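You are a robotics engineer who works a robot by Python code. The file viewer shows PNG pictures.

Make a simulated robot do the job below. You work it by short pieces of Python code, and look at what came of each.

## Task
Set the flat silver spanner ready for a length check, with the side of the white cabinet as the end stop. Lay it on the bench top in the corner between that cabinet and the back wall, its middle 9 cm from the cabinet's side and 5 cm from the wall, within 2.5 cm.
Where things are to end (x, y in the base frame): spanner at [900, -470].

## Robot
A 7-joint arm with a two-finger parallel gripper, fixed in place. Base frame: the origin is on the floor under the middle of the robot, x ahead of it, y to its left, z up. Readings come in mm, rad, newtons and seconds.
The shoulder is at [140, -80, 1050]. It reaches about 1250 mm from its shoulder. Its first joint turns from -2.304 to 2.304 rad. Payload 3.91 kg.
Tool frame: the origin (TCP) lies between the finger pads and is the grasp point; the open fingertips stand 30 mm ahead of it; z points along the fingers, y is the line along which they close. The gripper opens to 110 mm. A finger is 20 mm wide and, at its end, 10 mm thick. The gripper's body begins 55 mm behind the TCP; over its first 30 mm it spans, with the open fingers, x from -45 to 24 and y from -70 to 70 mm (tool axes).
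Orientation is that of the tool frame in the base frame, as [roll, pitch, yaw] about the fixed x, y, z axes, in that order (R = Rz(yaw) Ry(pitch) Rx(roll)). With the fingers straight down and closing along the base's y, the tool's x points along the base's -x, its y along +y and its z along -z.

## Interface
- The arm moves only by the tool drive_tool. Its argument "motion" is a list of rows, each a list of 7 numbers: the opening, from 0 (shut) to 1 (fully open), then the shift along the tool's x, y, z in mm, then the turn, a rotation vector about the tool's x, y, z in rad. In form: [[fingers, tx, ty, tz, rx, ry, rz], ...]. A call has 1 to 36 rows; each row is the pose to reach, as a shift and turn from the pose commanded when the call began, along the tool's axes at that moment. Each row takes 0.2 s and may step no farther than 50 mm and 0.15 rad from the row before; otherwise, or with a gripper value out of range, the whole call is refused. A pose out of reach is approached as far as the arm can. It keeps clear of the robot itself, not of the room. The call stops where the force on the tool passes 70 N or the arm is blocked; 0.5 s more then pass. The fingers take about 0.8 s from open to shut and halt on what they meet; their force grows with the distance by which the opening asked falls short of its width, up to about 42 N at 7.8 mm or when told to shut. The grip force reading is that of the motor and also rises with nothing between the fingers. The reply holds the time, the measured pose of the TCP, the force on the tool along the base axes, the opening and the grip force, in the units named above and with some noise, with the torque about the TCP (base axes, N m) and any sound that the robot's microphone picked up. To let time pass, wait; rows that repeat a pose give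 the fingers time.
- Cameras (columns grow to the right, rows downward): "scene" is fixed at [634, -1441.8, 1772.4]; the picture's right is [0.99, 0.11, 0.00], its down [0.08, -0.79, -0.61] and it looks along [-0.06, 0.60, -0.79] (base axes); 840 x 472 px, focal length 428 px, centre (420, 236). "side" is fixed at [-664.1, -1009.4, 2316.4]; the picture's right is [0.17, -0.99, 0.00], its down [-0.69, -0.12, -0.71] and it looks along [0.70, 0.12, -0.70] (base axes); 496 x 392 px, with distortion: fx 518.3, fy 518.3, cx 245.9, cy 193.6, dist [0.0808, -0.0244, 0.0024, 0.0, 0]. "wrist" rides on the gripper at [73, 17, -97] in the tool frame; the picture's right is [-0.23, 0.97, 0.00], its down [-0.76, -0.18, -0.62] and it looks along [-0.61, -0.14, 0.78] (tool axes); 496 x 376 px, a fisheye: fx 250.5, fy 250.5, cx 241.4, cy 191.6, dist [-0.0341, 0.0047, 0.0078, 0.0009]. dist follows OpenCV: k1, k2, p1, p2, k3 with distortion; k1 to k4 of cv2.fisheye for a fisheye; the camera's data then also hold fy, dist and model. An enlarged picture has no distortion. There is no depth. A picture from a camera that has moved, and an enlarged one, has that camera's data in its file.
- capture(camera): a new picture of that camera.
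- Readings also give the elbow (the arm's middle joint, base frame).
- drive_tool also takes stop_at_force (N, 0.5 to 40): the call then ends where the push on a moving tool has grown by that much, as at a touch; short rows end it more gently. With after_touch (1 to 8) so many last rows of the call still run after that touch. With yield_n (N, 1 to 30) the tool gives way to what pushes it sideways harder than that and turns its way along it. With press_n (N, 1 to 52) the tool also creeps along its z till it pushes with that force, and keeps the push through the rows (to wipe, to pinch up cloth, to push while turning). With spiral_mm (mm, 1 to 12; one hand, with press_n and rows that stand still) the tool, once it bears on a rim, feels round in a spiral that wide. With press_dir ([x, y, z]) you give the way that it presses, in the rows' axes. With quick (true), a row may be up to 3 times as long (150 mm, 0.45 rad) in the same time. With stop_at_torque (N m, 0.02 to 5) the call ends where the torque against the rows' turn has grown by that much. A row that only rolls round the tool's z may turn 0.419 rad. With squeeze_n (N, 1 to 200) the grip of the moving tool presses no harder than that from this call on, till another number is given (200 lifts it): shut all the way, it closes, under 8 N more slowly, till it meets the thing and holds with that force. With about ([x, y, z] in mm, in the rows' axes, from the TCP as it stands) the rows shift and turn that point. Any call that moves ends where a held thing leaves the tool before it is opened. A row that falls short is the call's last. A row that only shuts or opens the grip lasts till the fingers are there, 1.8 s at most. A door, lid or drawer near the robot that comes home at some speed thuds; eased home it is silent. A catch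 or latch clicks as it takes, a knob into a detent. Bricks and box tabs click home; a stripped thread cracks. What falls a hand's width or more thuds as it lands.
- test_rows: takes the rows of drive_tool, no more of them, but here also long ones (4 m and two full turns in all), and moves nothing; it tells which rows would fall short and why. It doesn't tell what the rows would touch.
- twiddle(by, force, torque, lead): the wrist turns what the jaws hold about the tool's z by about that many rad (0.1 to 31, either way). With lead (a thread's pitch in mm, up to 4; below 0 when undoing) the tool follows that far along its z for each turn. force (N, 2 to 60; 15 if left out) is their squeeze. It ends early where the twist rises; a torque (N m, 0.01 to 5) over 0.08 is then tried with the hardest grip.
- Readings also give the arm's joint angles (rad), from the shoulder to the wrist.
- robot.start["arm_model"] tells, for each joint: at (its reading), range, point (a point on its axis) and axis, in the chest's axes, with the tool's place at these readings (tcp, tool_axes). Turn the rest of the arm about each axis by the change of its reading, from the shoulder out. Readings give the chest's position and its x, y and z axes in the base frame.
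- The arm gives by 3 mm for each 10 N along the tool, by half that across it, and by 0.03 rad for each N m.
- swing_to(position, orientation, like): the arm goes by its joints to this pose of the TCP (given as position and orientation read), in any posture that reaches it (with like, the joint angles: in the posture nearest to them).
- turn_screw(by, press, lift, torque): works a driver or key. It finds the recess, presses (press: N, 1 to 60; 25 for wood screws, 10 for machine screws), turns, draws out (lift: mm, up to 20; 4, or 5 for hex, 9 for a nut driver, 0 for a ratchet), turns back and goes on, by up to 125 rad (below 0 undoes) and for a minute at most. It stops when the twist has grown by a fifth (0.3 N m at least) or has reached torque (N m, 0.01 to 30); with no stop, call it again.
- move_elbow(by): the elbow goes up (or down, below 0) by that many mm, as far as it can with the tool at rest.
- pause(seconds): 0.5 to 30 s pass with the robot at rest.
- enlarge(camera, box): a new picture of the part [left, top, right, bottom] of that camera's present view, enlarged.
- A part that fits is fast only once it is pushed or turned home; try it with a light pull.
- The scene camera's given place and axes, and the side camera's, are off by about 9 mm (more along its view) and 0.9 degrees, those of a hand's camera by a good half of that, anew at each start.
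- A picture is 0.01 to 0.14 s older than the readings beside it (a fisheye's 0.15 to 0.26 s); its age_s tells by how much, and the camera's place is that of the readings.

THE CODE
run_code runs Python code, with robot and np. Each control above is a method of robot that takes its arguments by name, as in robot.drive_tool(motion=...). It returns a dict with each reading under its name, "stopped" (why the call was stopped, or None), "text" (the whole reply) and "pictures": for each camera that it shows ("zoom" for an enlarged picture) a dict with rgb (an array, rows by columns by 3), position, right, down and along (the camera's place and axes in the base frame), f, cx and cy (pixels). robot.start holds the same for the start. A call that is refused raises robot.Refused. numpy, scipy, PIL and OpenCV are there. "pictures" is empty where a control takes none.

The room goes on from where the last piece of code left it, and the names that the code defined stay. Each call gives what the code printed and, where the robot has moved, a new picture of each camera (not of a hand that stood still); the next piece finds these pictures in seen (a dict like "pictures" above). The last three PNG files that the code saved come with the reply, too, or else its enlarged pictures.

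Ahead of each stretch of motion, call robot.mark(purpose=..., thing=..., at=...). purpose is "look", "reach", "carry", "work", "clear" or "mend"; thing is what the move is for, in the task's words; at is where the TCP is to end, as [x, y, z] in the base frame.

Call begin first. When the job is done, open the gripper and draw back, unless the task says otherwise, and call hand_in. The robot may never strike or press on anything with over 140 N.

Request:
begin()

```text
The code runs in /workdir/runs/start0.
t: 0.0
position: [107.7, -541.4, 1126.5]
orientation: [3.142, -0.001, -3.14]
ft_force: [-1.1, -0.1, -0.3]
ft_torque: [-0.01, 0.02, 0.01]
opening: 110.0
finger_force: 0.0
joint angles: [1.637, -0.019, -0.003, 2.224, 0.0, 0.935, -1.641]
elbow: [138.5, -114.7, 1590.4]
chest position: [139.6, -0.6, 1050.4]
chest axes: [[1.0, 0.0, 0.0], [0.0, 1.0, 0.0001], [0.0, -0.0001, 1.0]]
at 0 s; pictures: scene, wrist, side
```

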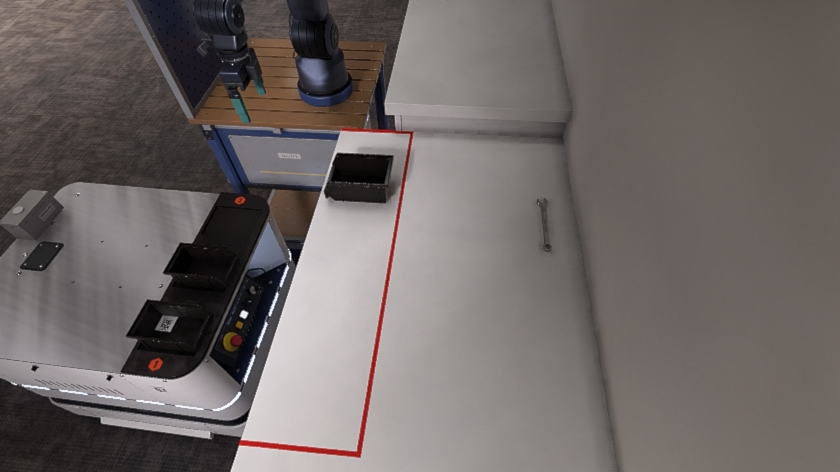

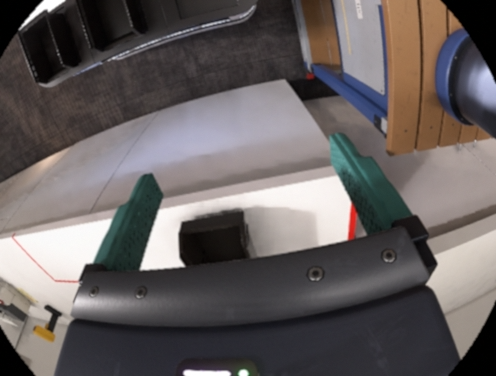

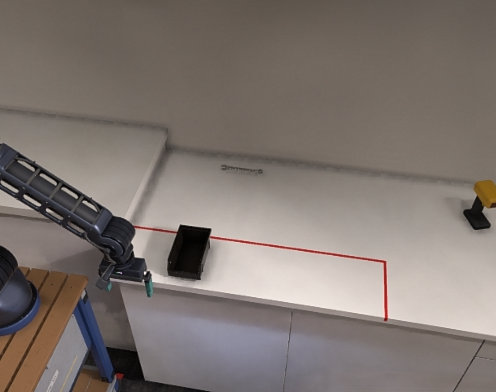

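```python
import numpy as np
from PIL import Image
print(robot.start.keys())
print(robot.start['arm_model'])
for k,v in robot.start['pictures'].items():
    print(k,{a:b for a,b in v.items() if a!='rgb'})
z1=robot.enlarge(camera='scene',box=[490,180,600,270])
z2=robot.enlarge(camera='side',box=[200,135,285,200])
z3=robot.enlarge(camera='scene',box=[370,60,620,220])
for z in (z1,z2,z3):
    print({a:(b if a!='rgb' else b.shape) for a,b in z['pictures']['zoom'].items()})
```

```text
dict_keys(['stopped', 'text', 't', 'position', 'orientation', 'ft_force', 'ft_torque', 'opening', 'finger_force', 'joint angles', 'elbow', 'chest position', 'chest axes', 'pictures', 'arm_model'])
{'at': [1.6366, -0.01868, -0.00436, 2.22425, -0.00017, 0.93602, -1.64096], 'range': [[-2.25147, 2.25147], [-1.46608, 2.05949], [-2.56563, 2.56563], [0.03491, 2.56563], [-2.86234, 2.86234], [-2.00713, 2.00713], [-3.00197, 3.00197]], 'point': [[0.0, -79.9, -169.8], [0.0, -79.9, 0.2], [0.2, -76.9, 162.4], [-2.5, -114.2, 541.7], [-13.3, -268.9, 482.9], [-32.5, -541.6, 281.7], [-32.5, -541.6, 211.7]], 'axis': [[0.0, -0.0001, -1.0], [0.9978, -0.0658, 0.0], [0.0012, 0.0188, 0.9998], [0.9975, -0.0701, 0.0001], [-0.0564, -0.8034, -0.5928], [0.9975, -0.07, 0.0], [0.0, -0.0001, -1.0]], 'slides': [False, False, False, False, False, False, False], 'tcp': [-32.5, -541.6, 76.7], 'tool_axes': [[-1.0, -0.0001, 0.0], [-0.0001, 1.0, -0.0001], [0.0, -0.0001, -1.0]]}
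scene {'position': array([  634. , -1441.8,  1772.4]), 'right': array([0.9944, 0.1058, 0.    ]), 'down': array([ 0.084 , -0.7896, -0.6078]), 'along': array([-0.0643,  0.6044, -0.7941]), 'f': 428.2, 'cx': 420.0, 'cy': 236.0, 'age_s': 0.025}
wrist {'position': array([  34.2, -525.3, 1223.6]), 'right': array([2.269e-01, 9.740e-01, 3.000e-04]), 'down': array([ 0.7614, -0.1776,  0.6235]), 'along': array([ 0.6073, -0.1413, -0.7819]), 'f': 250.5, 'cx': 241.4, 'cy': 191.6, 'fy': 250.5, 'dist': array([-0.0341,  0.0047,  0.0078,  0.0009]), 'model': 'fisheye', 'age_s': 0.232}
side {'position': array([ -664.1, -1009.4,  2316.4]), 'right': array([ 0.1698, -0.9855,  0.    ]), 'down': array([-0.6893, -0.1188, -0.7147]), 'along': array([ 0.7043,  0.1213, -0.6995]), 'f': 518.3, 'cx': 245.9, 'cy': 193.6, 'fy': 518.3, 'dist': array([ 0.0808, -0.0244,  0.0024,  0.    ,  0.    ]), 'model': 'radial', 'age_s': 0.028}
{'position': array([  634. , -1441.8,  1772.4]), 'right': array([0.9944, 0.1058, 0.    ]), 'down': array([ 0.084 , -0.7896, -0.6078]), 'along': array([-0.0643,  0.6044, -0.7941]), 'f': 2245.5, 'cx': -235.6, 'cy': 293.7, 'age_s': 0.025, 'rgb': (472, 840, 3)}
{'position': array([ -664.1, -1009.4,  2316.4]), 'right': array([ 0.1698, -0.9855,  0.    ]), 'down': array([-0.6893, -0.1188, -0.7147]), 'along': array([ 0.7043,  0.1213, -0.6995]), 'f': 3024.8, 'cx': 267.8, 'cy': 346.1, 'age_s': 0.028, 'rgb': (388, 496, 3)}
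{'position': array([  634. , -1441.8,  1772.4]), 'right': array([0.9944, 0.1058, 0.    ]), 'down': array([ 0.084 , -0.7896, -0.6078]), 'along': array([-0.0643,  0.6044, -0.7941]), 'f': 1263.1, 'cx': 198.8, 'cy': 519.2, 'age_s': 0.025, 'rgb': (472, 840, 3)}
at 0 s; pictures: 002_zoom.png, 003_zoom.png, 004_zoom.png
```

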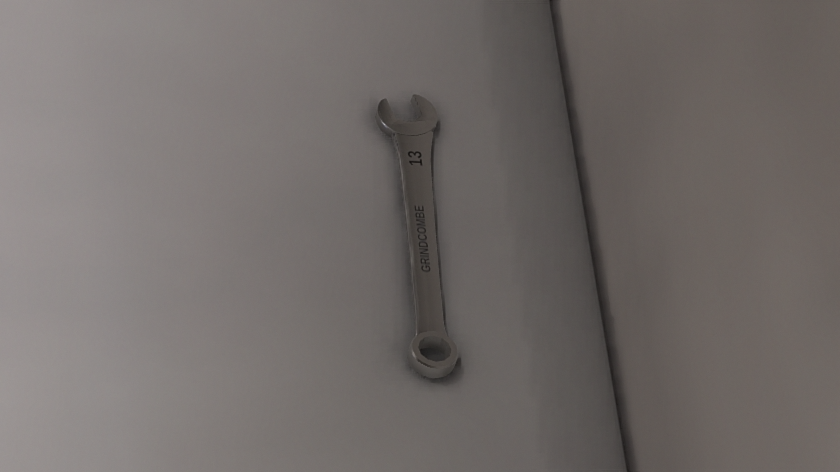

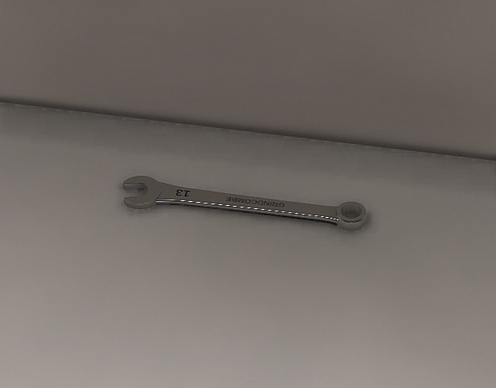

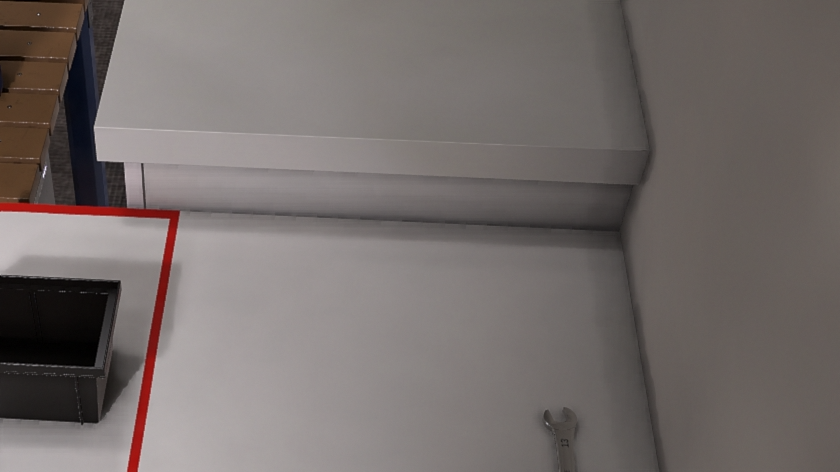

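```python
import cv2
from scipy.spatial.transform import Rotation as Rot
def ray(c,u,v):
    f=c['f']; fy=c.get('fy',f)
    K=np.array([[f,0,c['cx']],[0,fy,c['cy']],[0,0,1.]])
    if c.get('model')=='fisheye':
        p=cv2.fisheye.undistortPoints(np.array([[[u,v]]],float),K,np.array(c['dist'],float))[0,0]
    elif c.get('model')=='radial':
        p=cv2.undistortPoints(np.array([[[u,v]]],float),K,np.array(c['dist'],float))[0,0]
    else: p=[(u-c['cx'])/f,(v-c['cy'])/fy]
    d=p[0]*np.array(c['right'])+p[1]*np.array(c['down'])+np.array(c['along'])
    return np.array(c['position'],float),d/np.linalg.norm(d)
def tri(*rays):
    A=np.zeros((3,3));b=np.zeros(3)
    for o,d in rays:
        M=np.eye(3)-np.outer(d,d);A+=M;b+=M@o
    p=np.linalg.solve(A,b)
    return p.round(1),[round(float(np.linalg.norm(np.cross(p-o,d))),1) for o,d in rays]
def onz(r,z):
    o,d=r;return (o+d*(z-o[2])/d[2]).round(1)
def proj(c,p):
    q=np.array(p,float)-c['position']
    x,y,z=q@c['right'],q@c['down'],q@c['along']
    f=c['f']; fy=c.get('fy',f)
    K=np.array([[f,0,c['cx']],[0,fy,c['cy']],[0,0,1.]])
    if c.get('model')=='fisheye':
        return cv2.fisheye.projectPoints(np.array([[[x,y,z]]]),np.zeros(3),np.zeros(3),K,np.array(c['dist'],float))[0].ravel()
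    if c.get('model')=='radial':
        return cv2.projectPoints(np.array([[[x,y,z]]]),np.zeros(3),np.zeros(3),K,np.array(c['dist'],float))[0].ravel()
    return np.array([f*x/z+c['cx'],fy*y/z+c['cy']])
Z1,Z2,Z3=[z['pictures']['zoom'] for z in (z1,z2,z3)]
print('ring',tri(ray(Z1,434,348),ray(Z2,352,211)))
print('13',tri(ray(Z1,415,158),ray(Z2,182,193)))
print('jaw',tri(ray(Z1,404,120),ray(Z2,147,187)))
z4=robot.enlarge(camera='side',box=[110,100,230,190]);Z4=z4['pictures']['zoom']
z5=robot.enlarge(camera='side',box=[80,190,240,310]);Z5=z5['pictures']['zoom']
z6=robot.enlarge(camera='scene',box=[170,0,420,140]);Z6=z6['pictures']['zoom']
S=robot.start['pictures']
print('red corner',tri(ray(S['scene'],360,455),ray(S['side'],385,261)))
print('red end',tri(ray(S['scene'],240,442.5),ray(S['side'],386,320)))
```

```text
ring (array([ 876.6, -801.4,  928.9]), [2.6, 2.6])
13 (array([ 876.6, -682.6,  927.2]), [2.3, 2.3])
jaw (array([ 872.7, -659.4,  931.1]), [0.9, 0.9])
red corner (array([  509.8, -1292.1,   907.6]), [4.6, 4.6])
red end (array([  281.7, -1292.4,   900.9]), [6.1, 6.1])
at 0 s; pictures: 005_zoom.png, 006_zoom.png, 007_zoom.png
```

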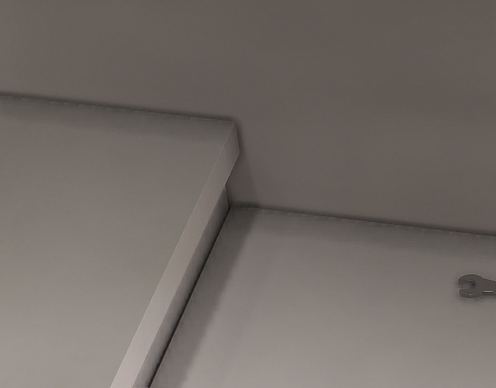

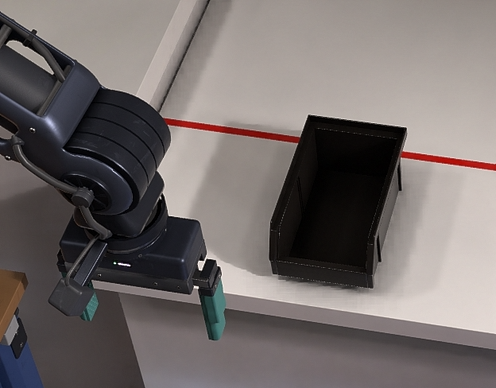

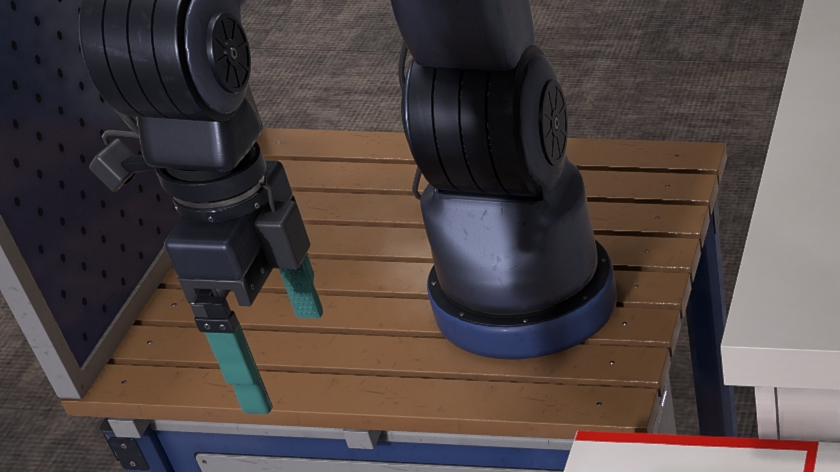

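```python
print('corner',tri(ray(Z3,620,231),ray(Z4,230,206)))
print('cab top corner',tri(ray(Z3,649,150),ray(Z4,233,121)))
print('cab top lower corner',tri(ray(Z3,640,185),ray(Z4,239,153)))
print('red corner by cab',tri(ray(Z3,172,213),ray(Z5,160,120)))
for z in (900,910,920):
    print(z,'wall',[onz(ray(Z1,*p),z) for p in [(551,0),(626,471)]],[onz(ray(Z2,*p),z) for p in [(0,101),(495,160)]], onz(ray(S['scene'],618,471),z))
    print(z,'cab',[onz(ray(Z3,*p),z) for p in [(620,231),(180,211)]],[onz(ray(Z4,*p),z) for p in [(230,206),(149,387)]])
tcp=np.array(robot.start['position'])
for s in (-1,1):
    p=tcp+[0,s*60,-30]
    print(p,proj(Z6,p),proj(Z5,p))
print(tri(ray(Z6,258,409),ray(Z5,217,337)),tri(ray(Z6,310,316),ray(Z5,88,319)))
za=robot.enlarge(camera='scene',box=[180,20,300,130]);ZA=za['pictures']['zoom']
zb=robot.enlarge(camera='side',box=[85,230,175,305]);ZB=zb['pictures']['zoom']
```

```text
corner (array([ 951.8, -388.6,  927.3]), [2.8, 2.8])
cab top corner (array([ 948.7, -405.3, 1038.2]), [2.0, 2.0])
cab top lower corner (array([ 950.8, -406.1,  998.1]), [2.7, 2.7])
red corner by cab (array([ 497.2, -397.8,  926.4]), [4.2, 4.2])
900 wall [array([ 967.3, -532.6,  900. ]), array([ 969.5, -838.2,  900. ])] [array([ 980.9, -527.7,  900. ]), array([ 976.9, -891.5,  900. ])] [  975.6 -1271.6   900. ]
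900 cab [array([ 964.3, -350.5,  900. ]), array([ 499.5, -367.2,  900. ])] [array([ 979.7, -378.7,  900. ]), array([ 707.3, -378. ,  900. ])]
910 wall [array([ 963.5, -543. ,  910. ]), array([ 965.7, -845.1,  910. ])] [array([ 969.3, -531.1,  910. ]), array([ 965.3, -892.3,  910. ])] [  971.7 -1273.6   910. ]
910 cab [array([ 960.5, -363.1,  910. ]), array([ 501. , -379.5,  910. ])] [array([ 968.1, -383.1,  910. ]), array([ 697.6, -382.4,  910. ])]
920 wall [array([ 959.7, -553.5,  920. ]), array([ 961.8, -852. ,  920. ])] [array([ 957.6, -534.5,  920. ]), array([ 953.7, -893.1,  920. ])] [  967.8 -1275.5   920. ]
920 cab [array([ 956.7, -375.6,  920. ]), array([ 502.5, -391.8,  920. ])] [array([ 956.5, -387.6,  920. ]), array([ 688. , -386.9,  920. ])]
[ 107.7 -601.4 1096.5] [260.51304154 396.86947827] [210.81044595 344.98553843]
[ 107.7 -481.4 1096.5] [312.89484061 303.4063819 ] [ 82.7315123  325.93045677]
(array([ 111.9, -609.5, 1097.5]), [5.3, 5.3]) (array([ 110.8, -488.9, 1096.2]), [6.0, 6.0])
at 0 s; pictures: 008_zoom.png, 009_zoom.png
```

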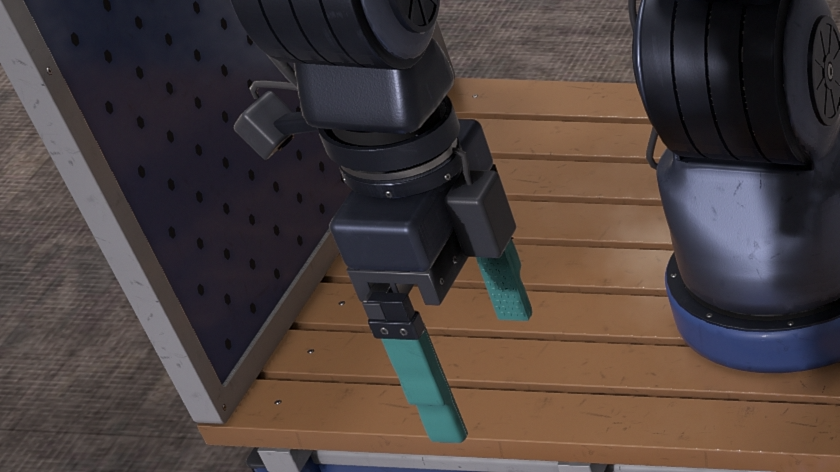

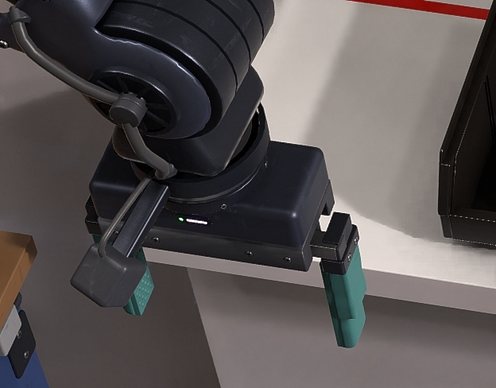

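```python
def save(c,name,box=None,s=2,gamma=1.0):
    im=c['rgb']
    if gamma!=1: im=(255*(im/255.)**gamma).astype(np.uint8)
    im=Image.fromarray(im)
    if box: im=im.crop(box)
    im.resize((int(im.width*s),int(im.height*s)),Image.LANCZOS).save(name)
ZC=robot.enlarge(camera='side',box=[70,205,185,300])['pictures']['zoom']
save(ZC,'a.png',s=2,gamma=0.6)
save(ZA,'b.png',box=(200,0,600,472),s=2,gamma=0.6)
save(Z2,'c.png',box=(100,150,400,250),s=4,gamma=0.7)
for s in (-1,1):
    p=tcp+[0,s*60,-30]
    print(p,proj(ZA,p),proj(ZC,p))
```

```text
[ 107.7 -601.4 1096.5] [452.35173079 420.91164011] [331.2809522  382.34546296]
[ 107.7 -481.4 1096.5] [519.24721338 301.55226249] [163.1397885  357.33007977]
at 0 s; pictures: a.png, b.png, c.png
```

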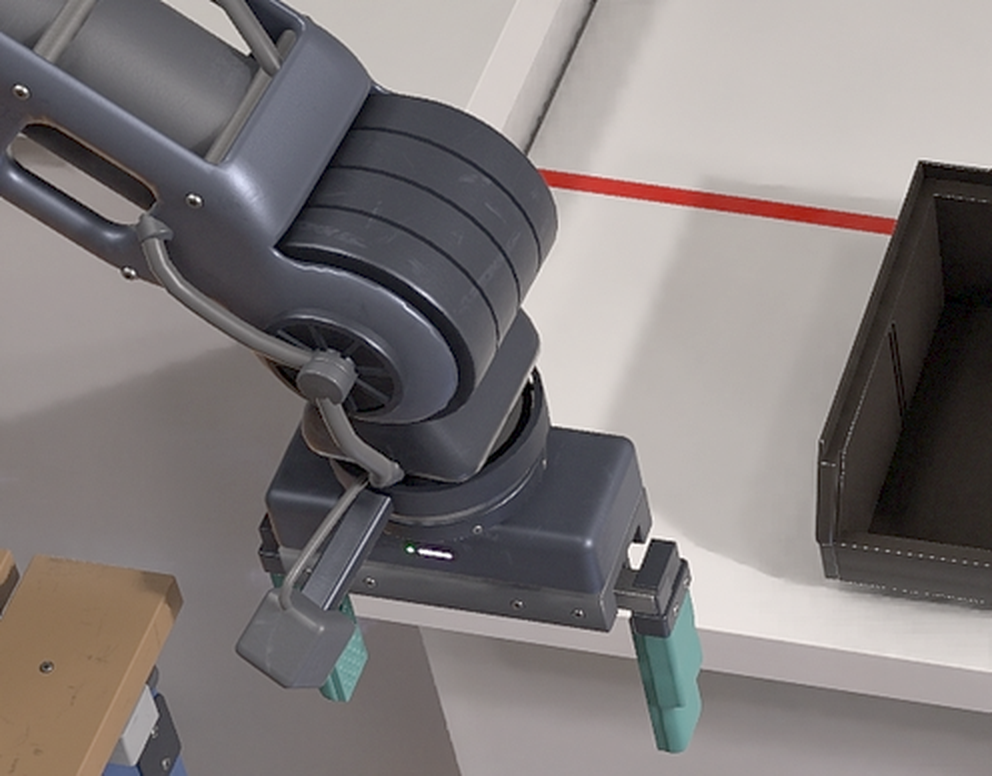

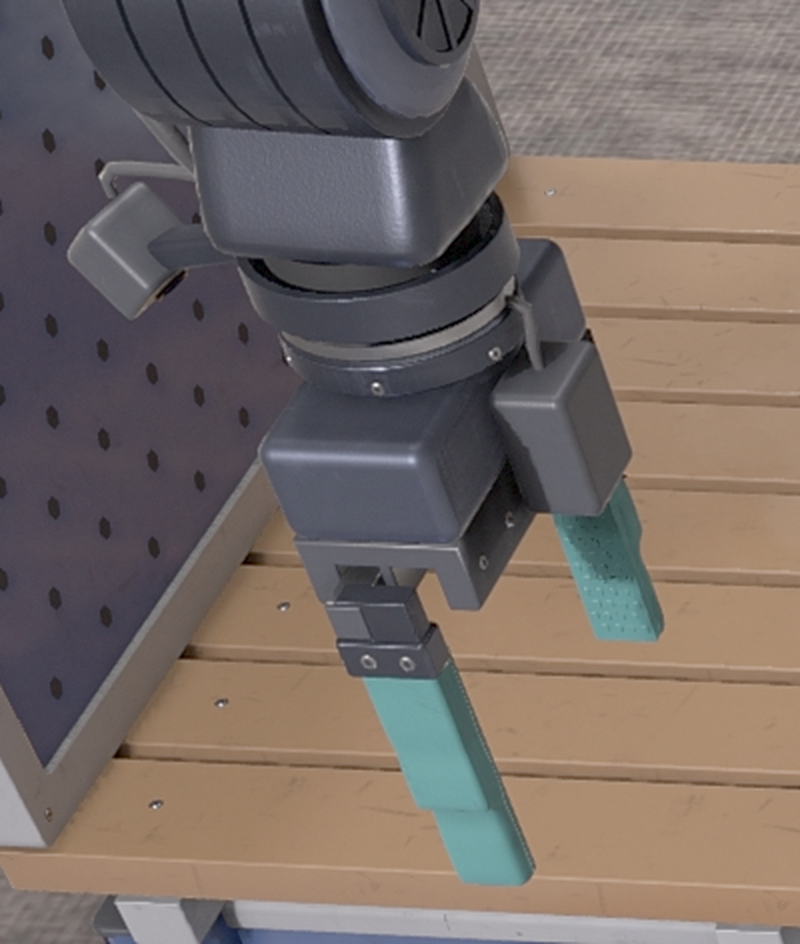

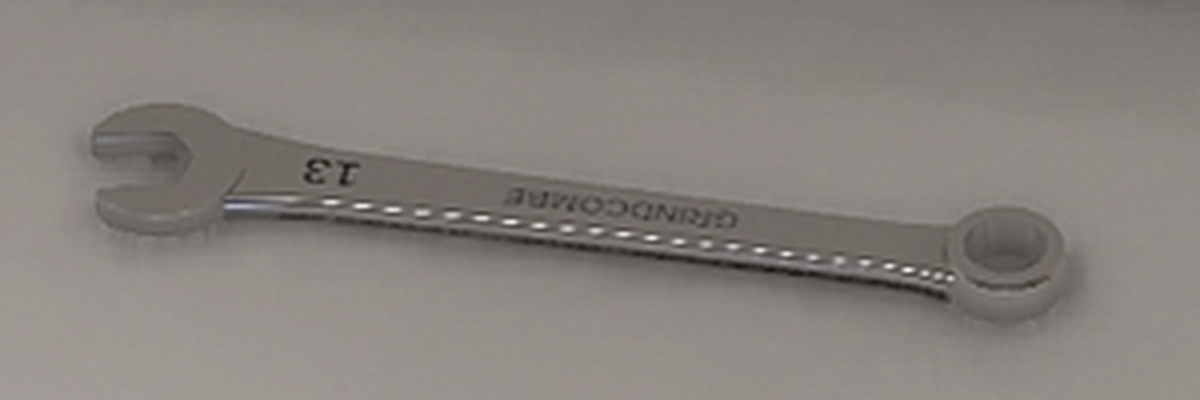

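```python
from scipy.optimize import least_squares
def adj(c,d):
    R=Rot.from_rotvec(d[3:6]).as_matrix(); c=dict(c)
    c['position']=np.array(c['position'])+d[:3]
    for k in('right','down','along'): c[k]=R@np.array(c[k])
    return c
def onzz(r,z):
    o,d=r;return (o+d*(z-o[2])/d[2])
def res(x):
    a,b,h=x[:6],x[6:12],x[12]
    r=list(a[:3]/6)+list(a[3:]/0.009)+list(b[:3]/6)+list(b[3:]/0.009)
    def pt(c,d,uv,p,s): 
        o,dd=ray(adj(c,d),*uv); return list(np.cross(np.array(p)-o,dd)/s)
    # fingertip corners
    r+=pt(ZA,a,(200+493/2,884/2),tcp+[0,-65,-30],1.5)
    r+=pt(ZA,a,(200+626/2,641/2),tcp+[0,55,-30],1.5)
    r+=pt(ZC,b,(671/2,752/2),tcp+[-10,-60,-30],1.5)
    r+=pt(ZC,b,(337/2,700/2),tcp+[-10,60,-30],1.5)
    for c,d,uv in [(Z1,a,(551,0)),(Z1,a,(626,471)),(Z2,b,(0,101)),(Z2,b,(495,160)),(Z3,a,(620,231)),(Z4,b,(230,206)),(S['scene'],a,(618,471))]:
        r.append((onzz(ray(adj(c,d),*uv),h)[0]-x[13])/1.5)
    for c,d,uv in [(Z3,a,(620,231)),(Z3,a,(180,211)),(Z4,b,(230,206)),(Z4,b,(149,387))]:
        r.append((onzz(ray(adj(c,d),*uv),h)[1]-x[14])/1.5)
    r+=[(x[13]-950)/3,(x[14]+380)/3]
    for c1,u1,c2,u2,dz,s in [(Z1,(434,348),Z2,(352,211),8,1.5),(Z1,(415,158),Z2,(182.5,193),5.5,1.5),(S['scene'],(360,455),S['side'],(385,261),0,4),(S['scene'],(240,442.5),S['side'],(386,320),0,4)]:
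        r+=list((onzz(ray(adj(c1,a),*u1),h+dz)-onzz(ray(adj(c2,b),*u2),h+dz))[:2]/s)
    return np.array(r)
x0=np.zeros(15);x0[12:]=920,950,-380
o=least_squares(res,x0,x_scale=[1,1,1,.001,.001,.001]*2+[1,1,1]);X=o.x
print(X.round(4),o.fun.round(1)); print(np.sqrt(np.diag(np.linalg.inv(o.jac.T@o.jac))).round(3))
A,B,H=X[:6],X[6:12],X[12]
for n,uv,dz in [('ring',(434,348),8),('13',(415,158),5.5),('tipL',(384,98),6),('tipR',(415,94),6),('ringend',(436,366),8),('midL',(408,235),4),('midR',(436,235),4),('headL',(377,112),5),('headR',(439,118),5)]:
    print(n,onz(ray(adj(Z1,A),*uv),H+dz))
def onp(r,i,v):
    o,d=r;return (o+d*(v-o[i])/d[i]).round(1)
for n,uv,x in [('body corner low',(610,630),-24),('body top corner',(597,590),-24),('body top other',(267,500),-24),('drum far edge',(556,215),40),('drum near edge',(476,370),-40),('hub',(328,375),-60)]:
    print(n,onp(ray(adj(ZC,B),uv[0]/2,uv[1]/2),0,tcp[0]+x)-tcp)
print('hub on axis',onp(ray(adj(ZC,B),322/2,382/2),2,tcp[2]+205)-tcp)
print('other hub',onp(ray(adj(Z6,A),234,52),2,tcp[2]+205)-tcp)
print('bin',tri(ray(adj(Z3,A),121,281),ray(adj(Z5,B),308,115)))
```

```text
[-1.397400e+00  8.278400e+00 -8.482500e+00 -1.200000e-03  1.880000e-02
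 -1.250000e-02 -9.919100e+00 -1.244600e+00  3.559700e+00 -1.300000e-03
  2.900000e-03  4.900000e-03  9.099368e+02  9.501592e+02 -3.792558e+02] [-0.2  1.4 -1.4 -0.1  2.1 -1.4 -1.7 -0.2  0.6 -0.1  0.3  0.5  0.1  0.2
  0.2 -0.2 -0.1 -0.  -0.  -0.2 -0.1 -0.1 -0.4 -0.2  0.8 -0.2  0.5 -0.6
  0.2 -0.9  0.3 -0.  -0.   0.2 -0.   0.1  0.2 -0.7  0.6 -0.1  0.  -0.9
 -1.   0.7 -1.2]
[3.575e+00 3.099e+00 3.498e+00 3.000e-03 3.000e-03 2.000e-03 3.624e+00
 4.371e+00 4.731e+00 2.000e-03 3.000e-03 2.000e-03 2.475e+00 2.236e+00
 2.074e+00]
ring [ 868.3 -796.3  917.9]
13 [ 869.7 -677.5  915.4]
tipL [ 857.3 -638.6  915.9]
tipR [ 873.1 -634.6  915.9]
ringend [ 868.3 -806.6  917.9]
midL [ 862.8 -726.   913.9]
midR [ 876.2 -725.   913.9]
headL [ 853.4 -647.5  914.9]
headR [ 884.  -649.3  914.9]
body corner low [-24.  -56.   58.8]
body top corner [-24.  -54.8  80.1]
body top other [-24.   52.  102.7]
drum far edge [ 40.  -35.9 186.4]
drum near edge [-40.  -41.3 207.5]
hub [-60.   -5.4 221.6]
hub on axis [-50.6   3.3 205. ]
other hub [ 45.8  -1.7 205. ]
bin (array([ 467.2, -578.2,  989.2]), [0.3, 0.3])
at 0 s; pictures: none, as the robot has not moved
```

```python
def RR(lean=0,yaw=0):
    R0=np.array([[0,-1,0],[-1,0,0],[0,0,-1.]]).T
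    return Rot.from_euler('y',-lean,degrees=True)*Rot.from_euler('z',yaw,degrees=True)*Rot.from_matrix(R0)
def pose(r): return np.array(r['position'],float),Rot.from_euler('xyz',r['orientation'])
def rows(base,wps):
    p0,R0=base
    return [[float(g)]+list(map(float,R0.inv().apply(np.array(p)-p0)))+list(map(float,(R0.inv()*R).as_rotvec())) for g,p,R in wps]
def slerp(Ra,Rb,s): return Ra*Rot.from_rotvec((Ra.inv()*Rb).as_rotvec()*s)
def bez(P,n):
    P=np.array(P,float);t=np.linspace(0,1,400)[:,None]
    from math import comb
    k=len(P)-1
    C=sum(comb(k,i)*(1-t)**(k-i)*t**i*P[i] for i in range(k+1))
    L=np.r_[0,np.cumsum(np.linalg.norm(np.diff(C,axis=0),axis=1))];L/=L[-1]
    u=np.arange(1,n+1)/n;s=u*u*(3-2*u)
    return [(si,np.array([np.interp(si,L,C[:,j]) for j in range(3)])) for si in s]
def steps(m):
    m=np.array([[0]*7]+m);return np.linalg.norm(np.diff(m[:,1:4],axis=0),axis=1).max(),np.linalg.norm(np.diff(m[:,4:],axis=0),axis=1).max()
print(RR(14).as_matrix().round(2))
b0=pose(robot.start)
hover=np.array([865,-721,990.])
w=[(1-0.66*min(1,s*1.3),p,slerp(b0[1],RR(2),min(1,s*1.1))) for s,p in bez([b0[0],[500,-640,1130],[820,-715,1130],hover],26)]
m=rows(b0,w);print(steps(m))
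print(robot.test_rows(motion=m+rows(b0,[(0.3,[869,-721,940],RR(0)),(0.3,[900,-470,942],RR(14))]))['text'])
```

```text
[[ 0.   -0.97  0.24]
 [-1.    0.    0.  ]
 [ 0.   -0.24 -0.97]]
(np.float64(47.25188132315935), np.float64(0.09940764297798504))
every row is in reach
at 0 s; pictures: scene, wrist, side
```

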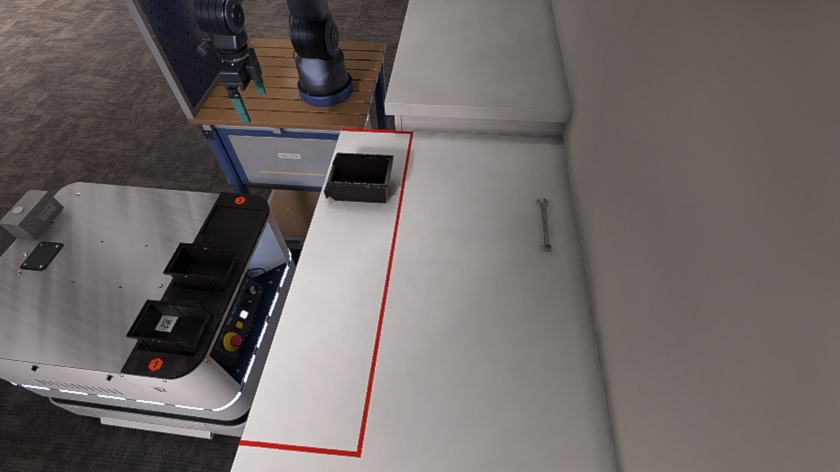

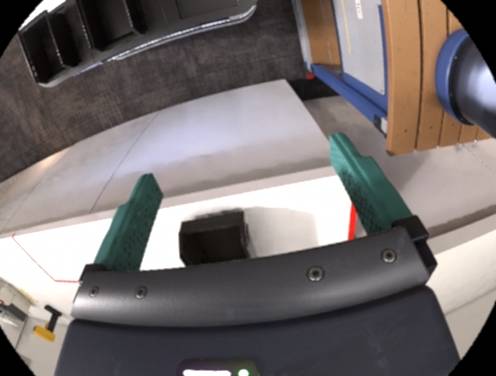

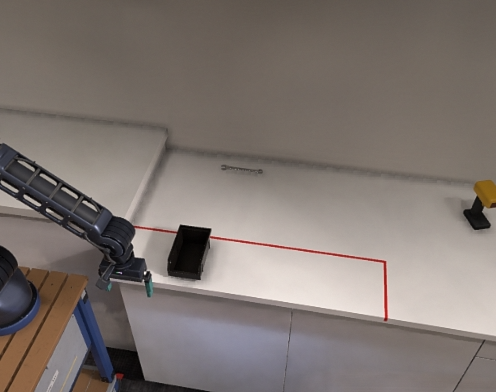

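```python
robot.mark(purpose='reach',thing='flat silver spanner',at=[869,-721,941])
r=robot.drive_tool(motion=m);print(r['text'])
cmd=(hover,RR(2))
W=robot.capture(camera='wrist')['pictures']['wrist']
WZ=robot.enlarge(camera='wrist',box=[140,20,340,200])['pictures']['zoom']
SZ=robot.enlarge(camera='scene',box=[470,90,640,270])['pictures']['zoom']
DZ=robot.enlarge(camera='side',box=[195,115,290,190])['pictures']['zoom']
save(WZ,'a.png',s=2,gamma=0.8);save(SZ,'b.png',s=1.5,gamma=0.7);save(DZ,'c.png',s=2,gamma=0.7)
```

```text
t: 5.7
position: [861.8, -720.9, 989.9]
orientation: [-3.108, -0.002, -1.573]
ft_force: [0.3, -0.8, -0.3]
ft_torque: [-0.03, 0.03, -0.01]
opening: 37.1
finger_force: 0.0
joint angles: [0.902, 1.011, 0.41, 0.922, -0.344, 1.241, -2.138]
elbow: [451.5, -446.6, 1302.6]
joints allow a turn about the tool's z of: [5.585, -1.047]
chest position: [139.7, -0.6, 1050.4]
chest axes: [[1.0, -0.0001, -0.0001], [0.0001, 1.0, 0.0001], [0.0001, -0.0001, 1.0]]
at 6 s; pictures: scene, wrist, side, a.png, b.png, c.png
```

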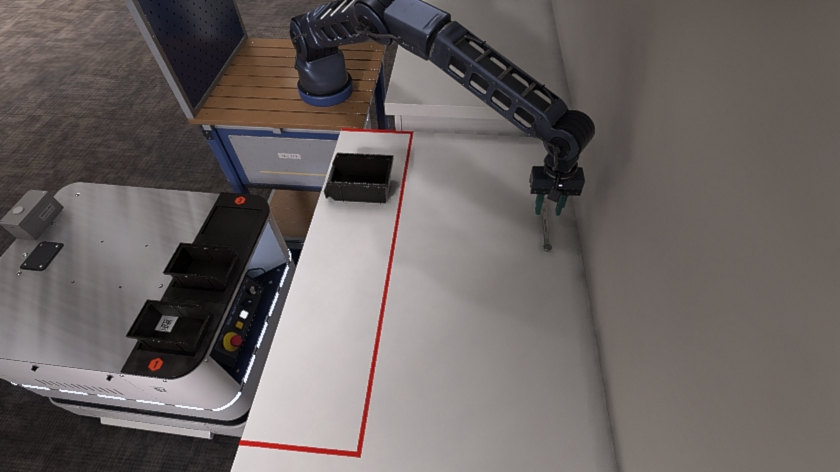

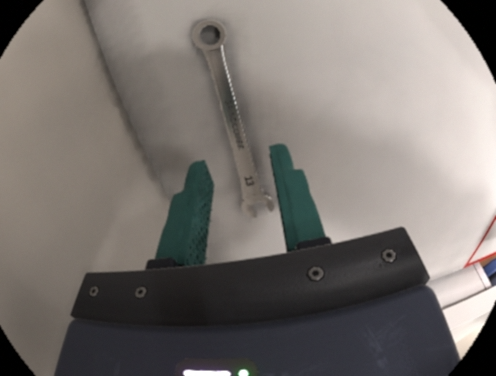

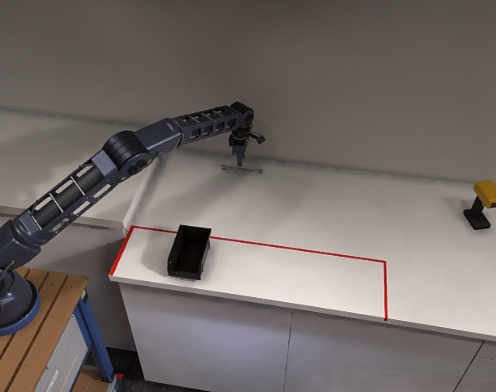

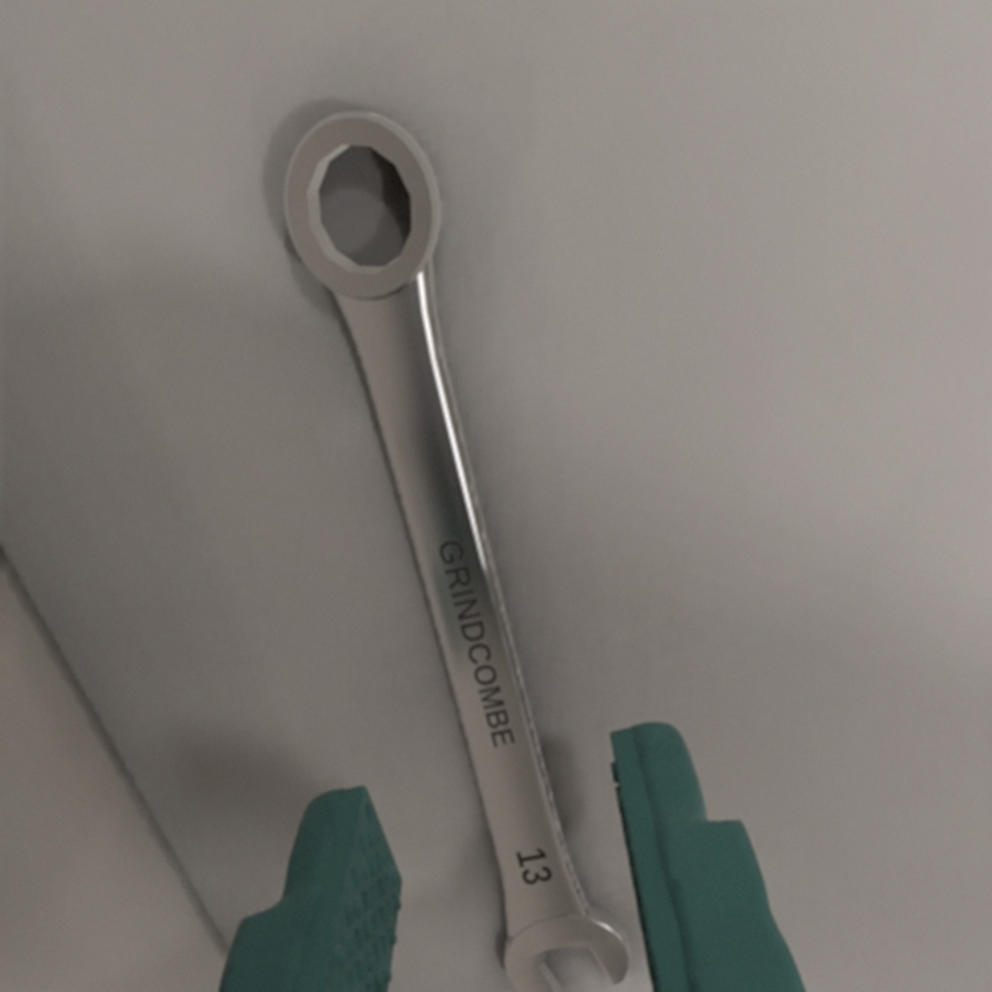

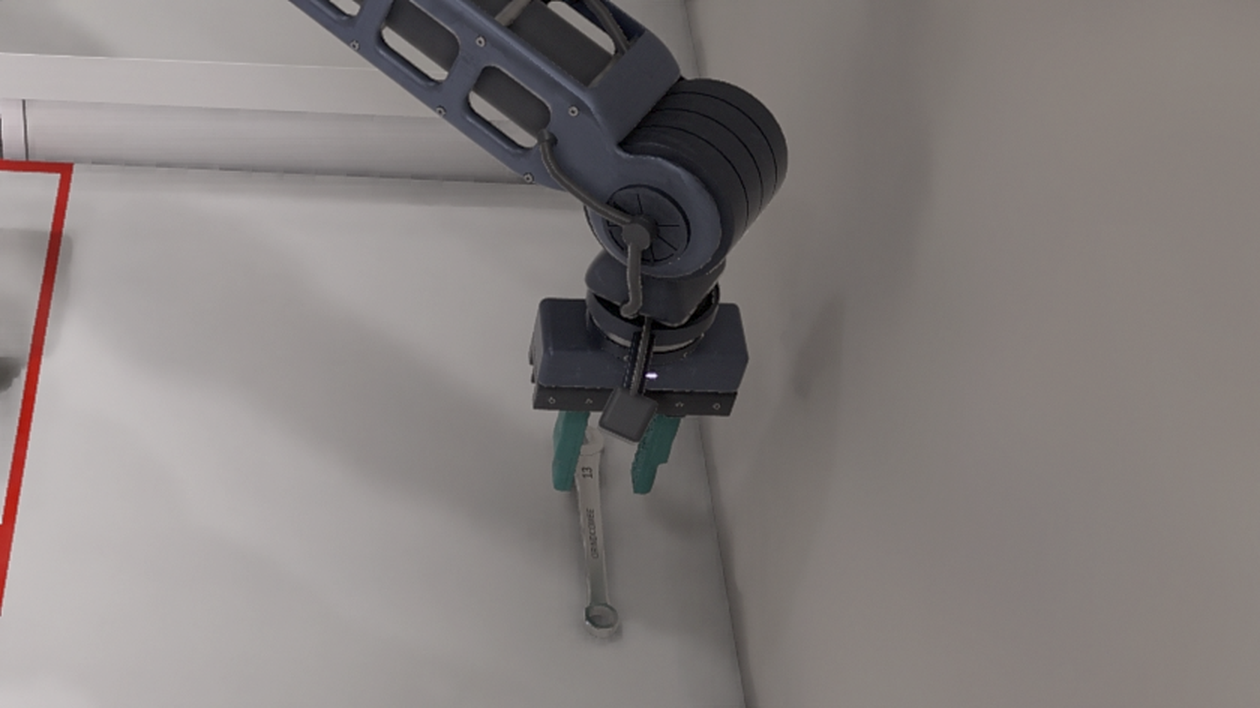

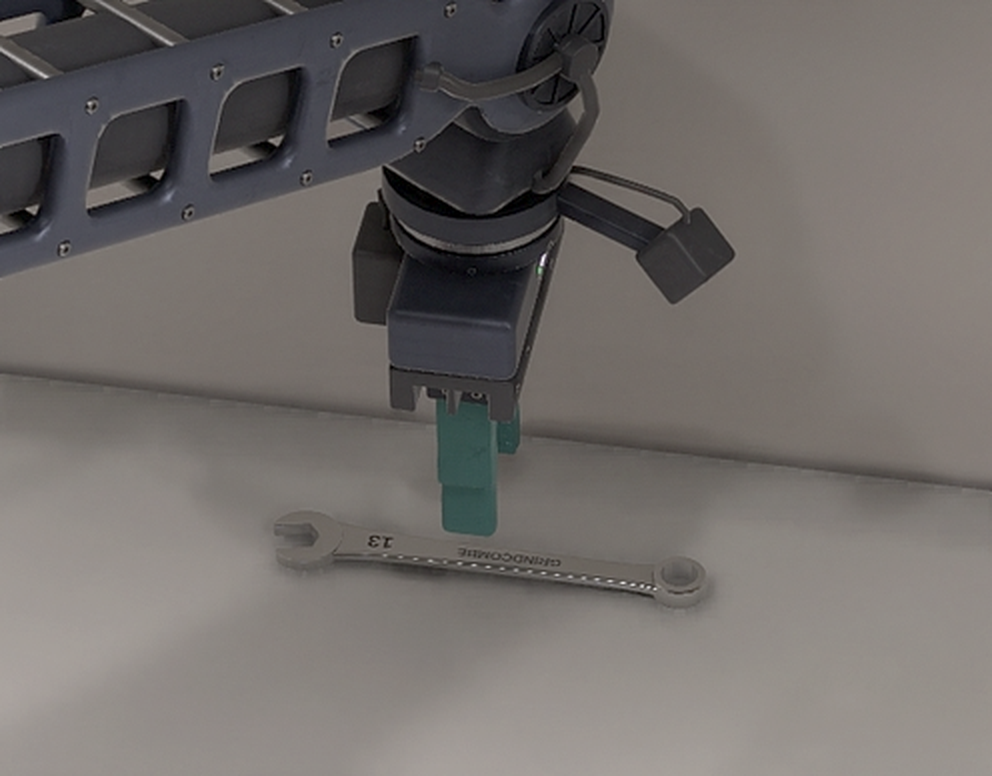

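```python
rr=robot.capture(camera='wrist');print(rr.keys(), rr.get('position'), rr.get('orientation'))
p1,R1=pose(r)
def T(v): return p1+R1.apply(v)
g=37.1/2
print('scene near',proj(adj(SZ,A),T([10,g+5,30]))*1.5,'obs 562,491; far',proj(adj(SZ,A),T([10,-g-5,30]))*1.5,'obs 641,494')
print('side near',proj(adj(DZ,B),T([0,g+10,30]))*2,'obs 469,534')
print('wrist',proj(WZ,T([10,g,30]))*2,'obs 612,731',proj(WZ,T([10,-g,30]))*2,'obs 364,786')
for n,uv,dz in [('ring',(360,206),8),('13',(533,866),5.5),('G',(449,541),5.5),('E',(503,746),5.5),('wall',(0,548),0),('wall',(222,950),0)]:
    print(n,onz(ray(WZ,uv[0]/2,uv[1]/2),H+dz))
print(tri(ray(WZ,180,103),ray(adj(Z1,A),434,348),ray(adj(Z2,B),352,211)))
```

```text
dict_keys(['stopped', 'text', 'taken', 'pictures']) None None
scene near [559.0361071  488.33678563] obs 562,491; far [636.64785744 491.28711391] obs 641,494
side near [471.33098582 530.95676014] obs 469,534
wrist [618.31928699 689.62627516] obs 612,731 [376.01539332 740.41088338] obs 364,786
ring [ 869.7 -793.4  917.9]
13 [ 870.2 -670.3  915.4]
G [ 869.9 -744.   915.4]
E [ 869.9 -701.6  915.4]
wall [ 953.8 -759.5  909.9]
wall [ 954.1 -656.4  909.9]
(array([ 869.4, -795.3,  917.1]), [2.0, 0.9, 1.9])
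at 6 s; pictures: none, as the robot has not moved
```

```python
dr=onz(ray(adj(SZ,A),788/1.5,160/1.5),1205);print('drum edge',dr)
assert dr[0]<928
G=np.array([869,-721,940.])
base=pose(r)
w=[(0.34,p,slerp(base[1],RR(0),s)) for s,p in bez([base[0],[869,-721,970],[869,-721,948]],5)]
r=robot.drive_tool(motion=rows(base,w));print(r['position'],r['orientation'],r['ft_force'])
r=robot.drive_tool(motion=[[0.34,0,0,1.2*i,0,0,0] for i in range(1,13)],stop_at_force=3);print(r['text'])
SZ=robot.enlarge(camera='scene',box=[490,175,600,265])['pictures']['zoom']
DZ=robot.enlarge(camera='side',box=[200,125,285,190])['pictures']['zoom']
WZ=robot.enlarge(camera='wrist',box=[150,80,330,260])['pictures']['zoom']
```

```text
drum edge [ 907.3 -715.5 1205. ]
[869.7, -722.8, 952.1] [-3.138, -0.002, -1.573] [0.5, -0.8, 6.1]
t: 8.2
position: [870.1, -722.8, 951.9]
orientation: [3.139, -0.004, -1.573]
ft_force: [0.4, -0.2, 2.6]
ft_torque: [0.02, 0.11, -0.01]
opening: 37.1
finger_force: 0.0
joint angles: [0.876, 1.065, 0.386, 0.881, -0.361, 1.246, -2.131]
elbow: [469.4, -450.2, 1276.7]
joints allow a turn about the tool's z of: [5.585, -1.047]
chest position: [139.6, -0.6, 1050.4]
chest axes: [[1.0, -0.0001, 0.0], [0.0001, 1.0, 0.0001], [0.0, -0.0001, 1.0]]
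stopped in row 3: the force on the tool changed by as much as was asked; the commanded pose now lies on the row's line, as far along as the tool got
at 8 s; pictures: scene, wrist, side, 022_zoom.png, 023_zoom.png, 024_zoom.png
```

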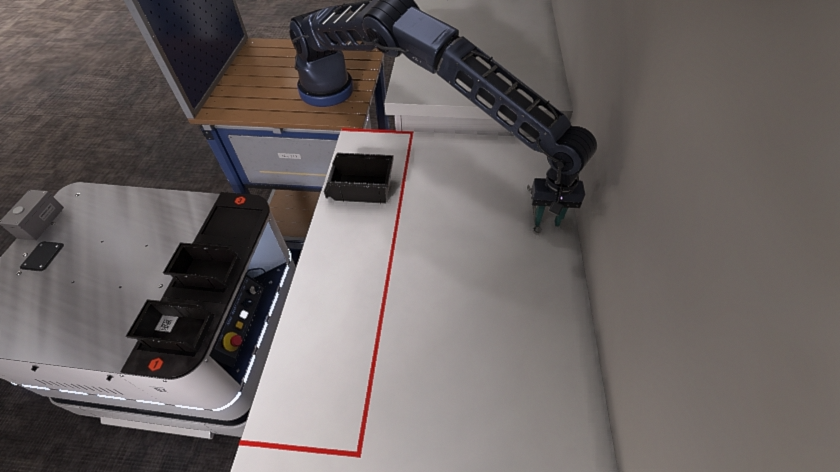

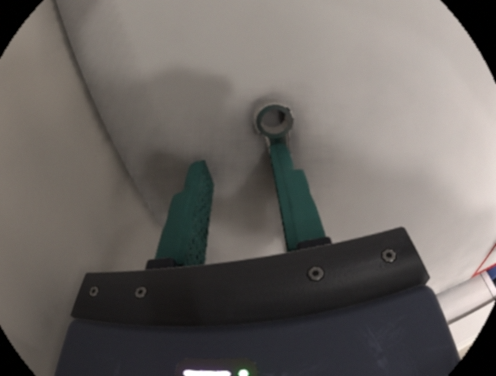

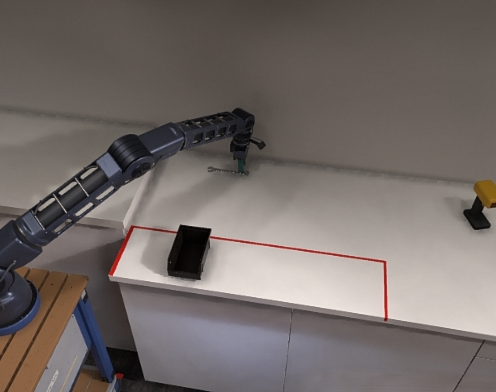

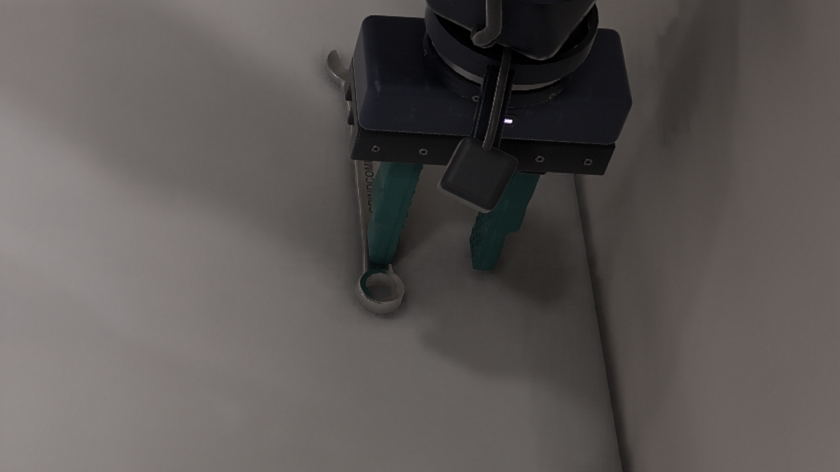

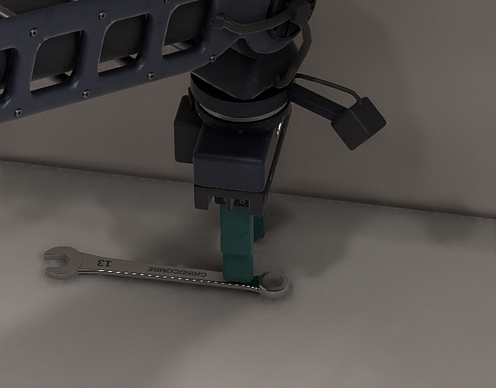

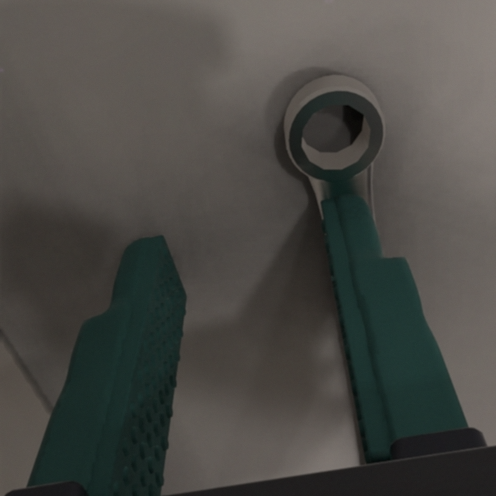

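```python
p2,R2=pose(r)
def T(v): return p2+R2.apply(v)
print('scene near',proj(adj(SZ,A),T([10,g+5,30])),'obs 380,264; far',proj(adj(SZ,A),T([10,-g-5,30])),'obs 483,270')
print('side near',proj(adj(DZ,B),T([0,g+10,30])),'obs 238,281')
print('ring',tri(ray(adj(SZ,A),381,287),ray(adj(DZ,B),274,281)),tri(ray(adj(SZ,A),381,287),ray(adj(DZ,B),274,281),ray(WZ,335,138)))
print('tipL',tri(ray(adj(SZ,A),336,50),ray(adj(DZ,B),45,267)))
for n,uv,dz in [('ring',(274,281),8),('13',(105,263),5.5),('tipnear',(45,267),6),('tipfar',(43,253),6),('ringend',(288,283),8)]:
    print(n,onz(ray(adj(DZ,B),*uv),H+dz))
for n,uv,dz in [('ring',(352,211),8),('13',(182.5,193),5.5),('tipnear',(124,198),6),('tipfar',(123,183),6),('ringend',(366,212),8)]:
    print('old',n,onz(ray(adj(Z2,B),*uv),H+dz))
DZ2=robot.enlarge(camera='side',box=[190,135,273,200])['pictures']['zoom']
save(DZ,'a.png',box=(20,190,320,320),s=4,gamma=0.7);save(SZ,'b.png',box=(300,30,560,330),s=3,gamma=0.6);save(DZ2,'c.png',s=2,gamma=.7)
```

```text
scene near [378.00975533 259.67850193] obs 380,264; far [478.03847307 265.9974553 ] obs 483,270
side near [239.13858471 279.28906785] obs 238,281
ring (array([ 847.8, -746.3,  918.2]), [0.2, 0.2]) (array([ 847.9, -743.7,  918.5]), [2.4, 2.5, 4.7])
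tipL (array([ 836.7, -587.1,  915.6]), [0.4, 0.4])
ring [ 848.2 -746.1  917.9]
13 [ 848.6 -626.8  915.4]
tipnear [ 836.7 -586.9  915.9]
tipfar [ 850.7 -582.2  915.9]
ringend [ 847.9 -756.   917.9]
old ring [ 869.3 -797.2  917.9]
old 13 [ 869.9 -677.5  915.4]
old tipnear [ 857.  -638.6  915.9]
old tipfar [ 872.3 -634.6  915.9]
old ringend [ 870.  -806.9  917.9]
at 8 s; pictures: a.png, b.png, c.png
```

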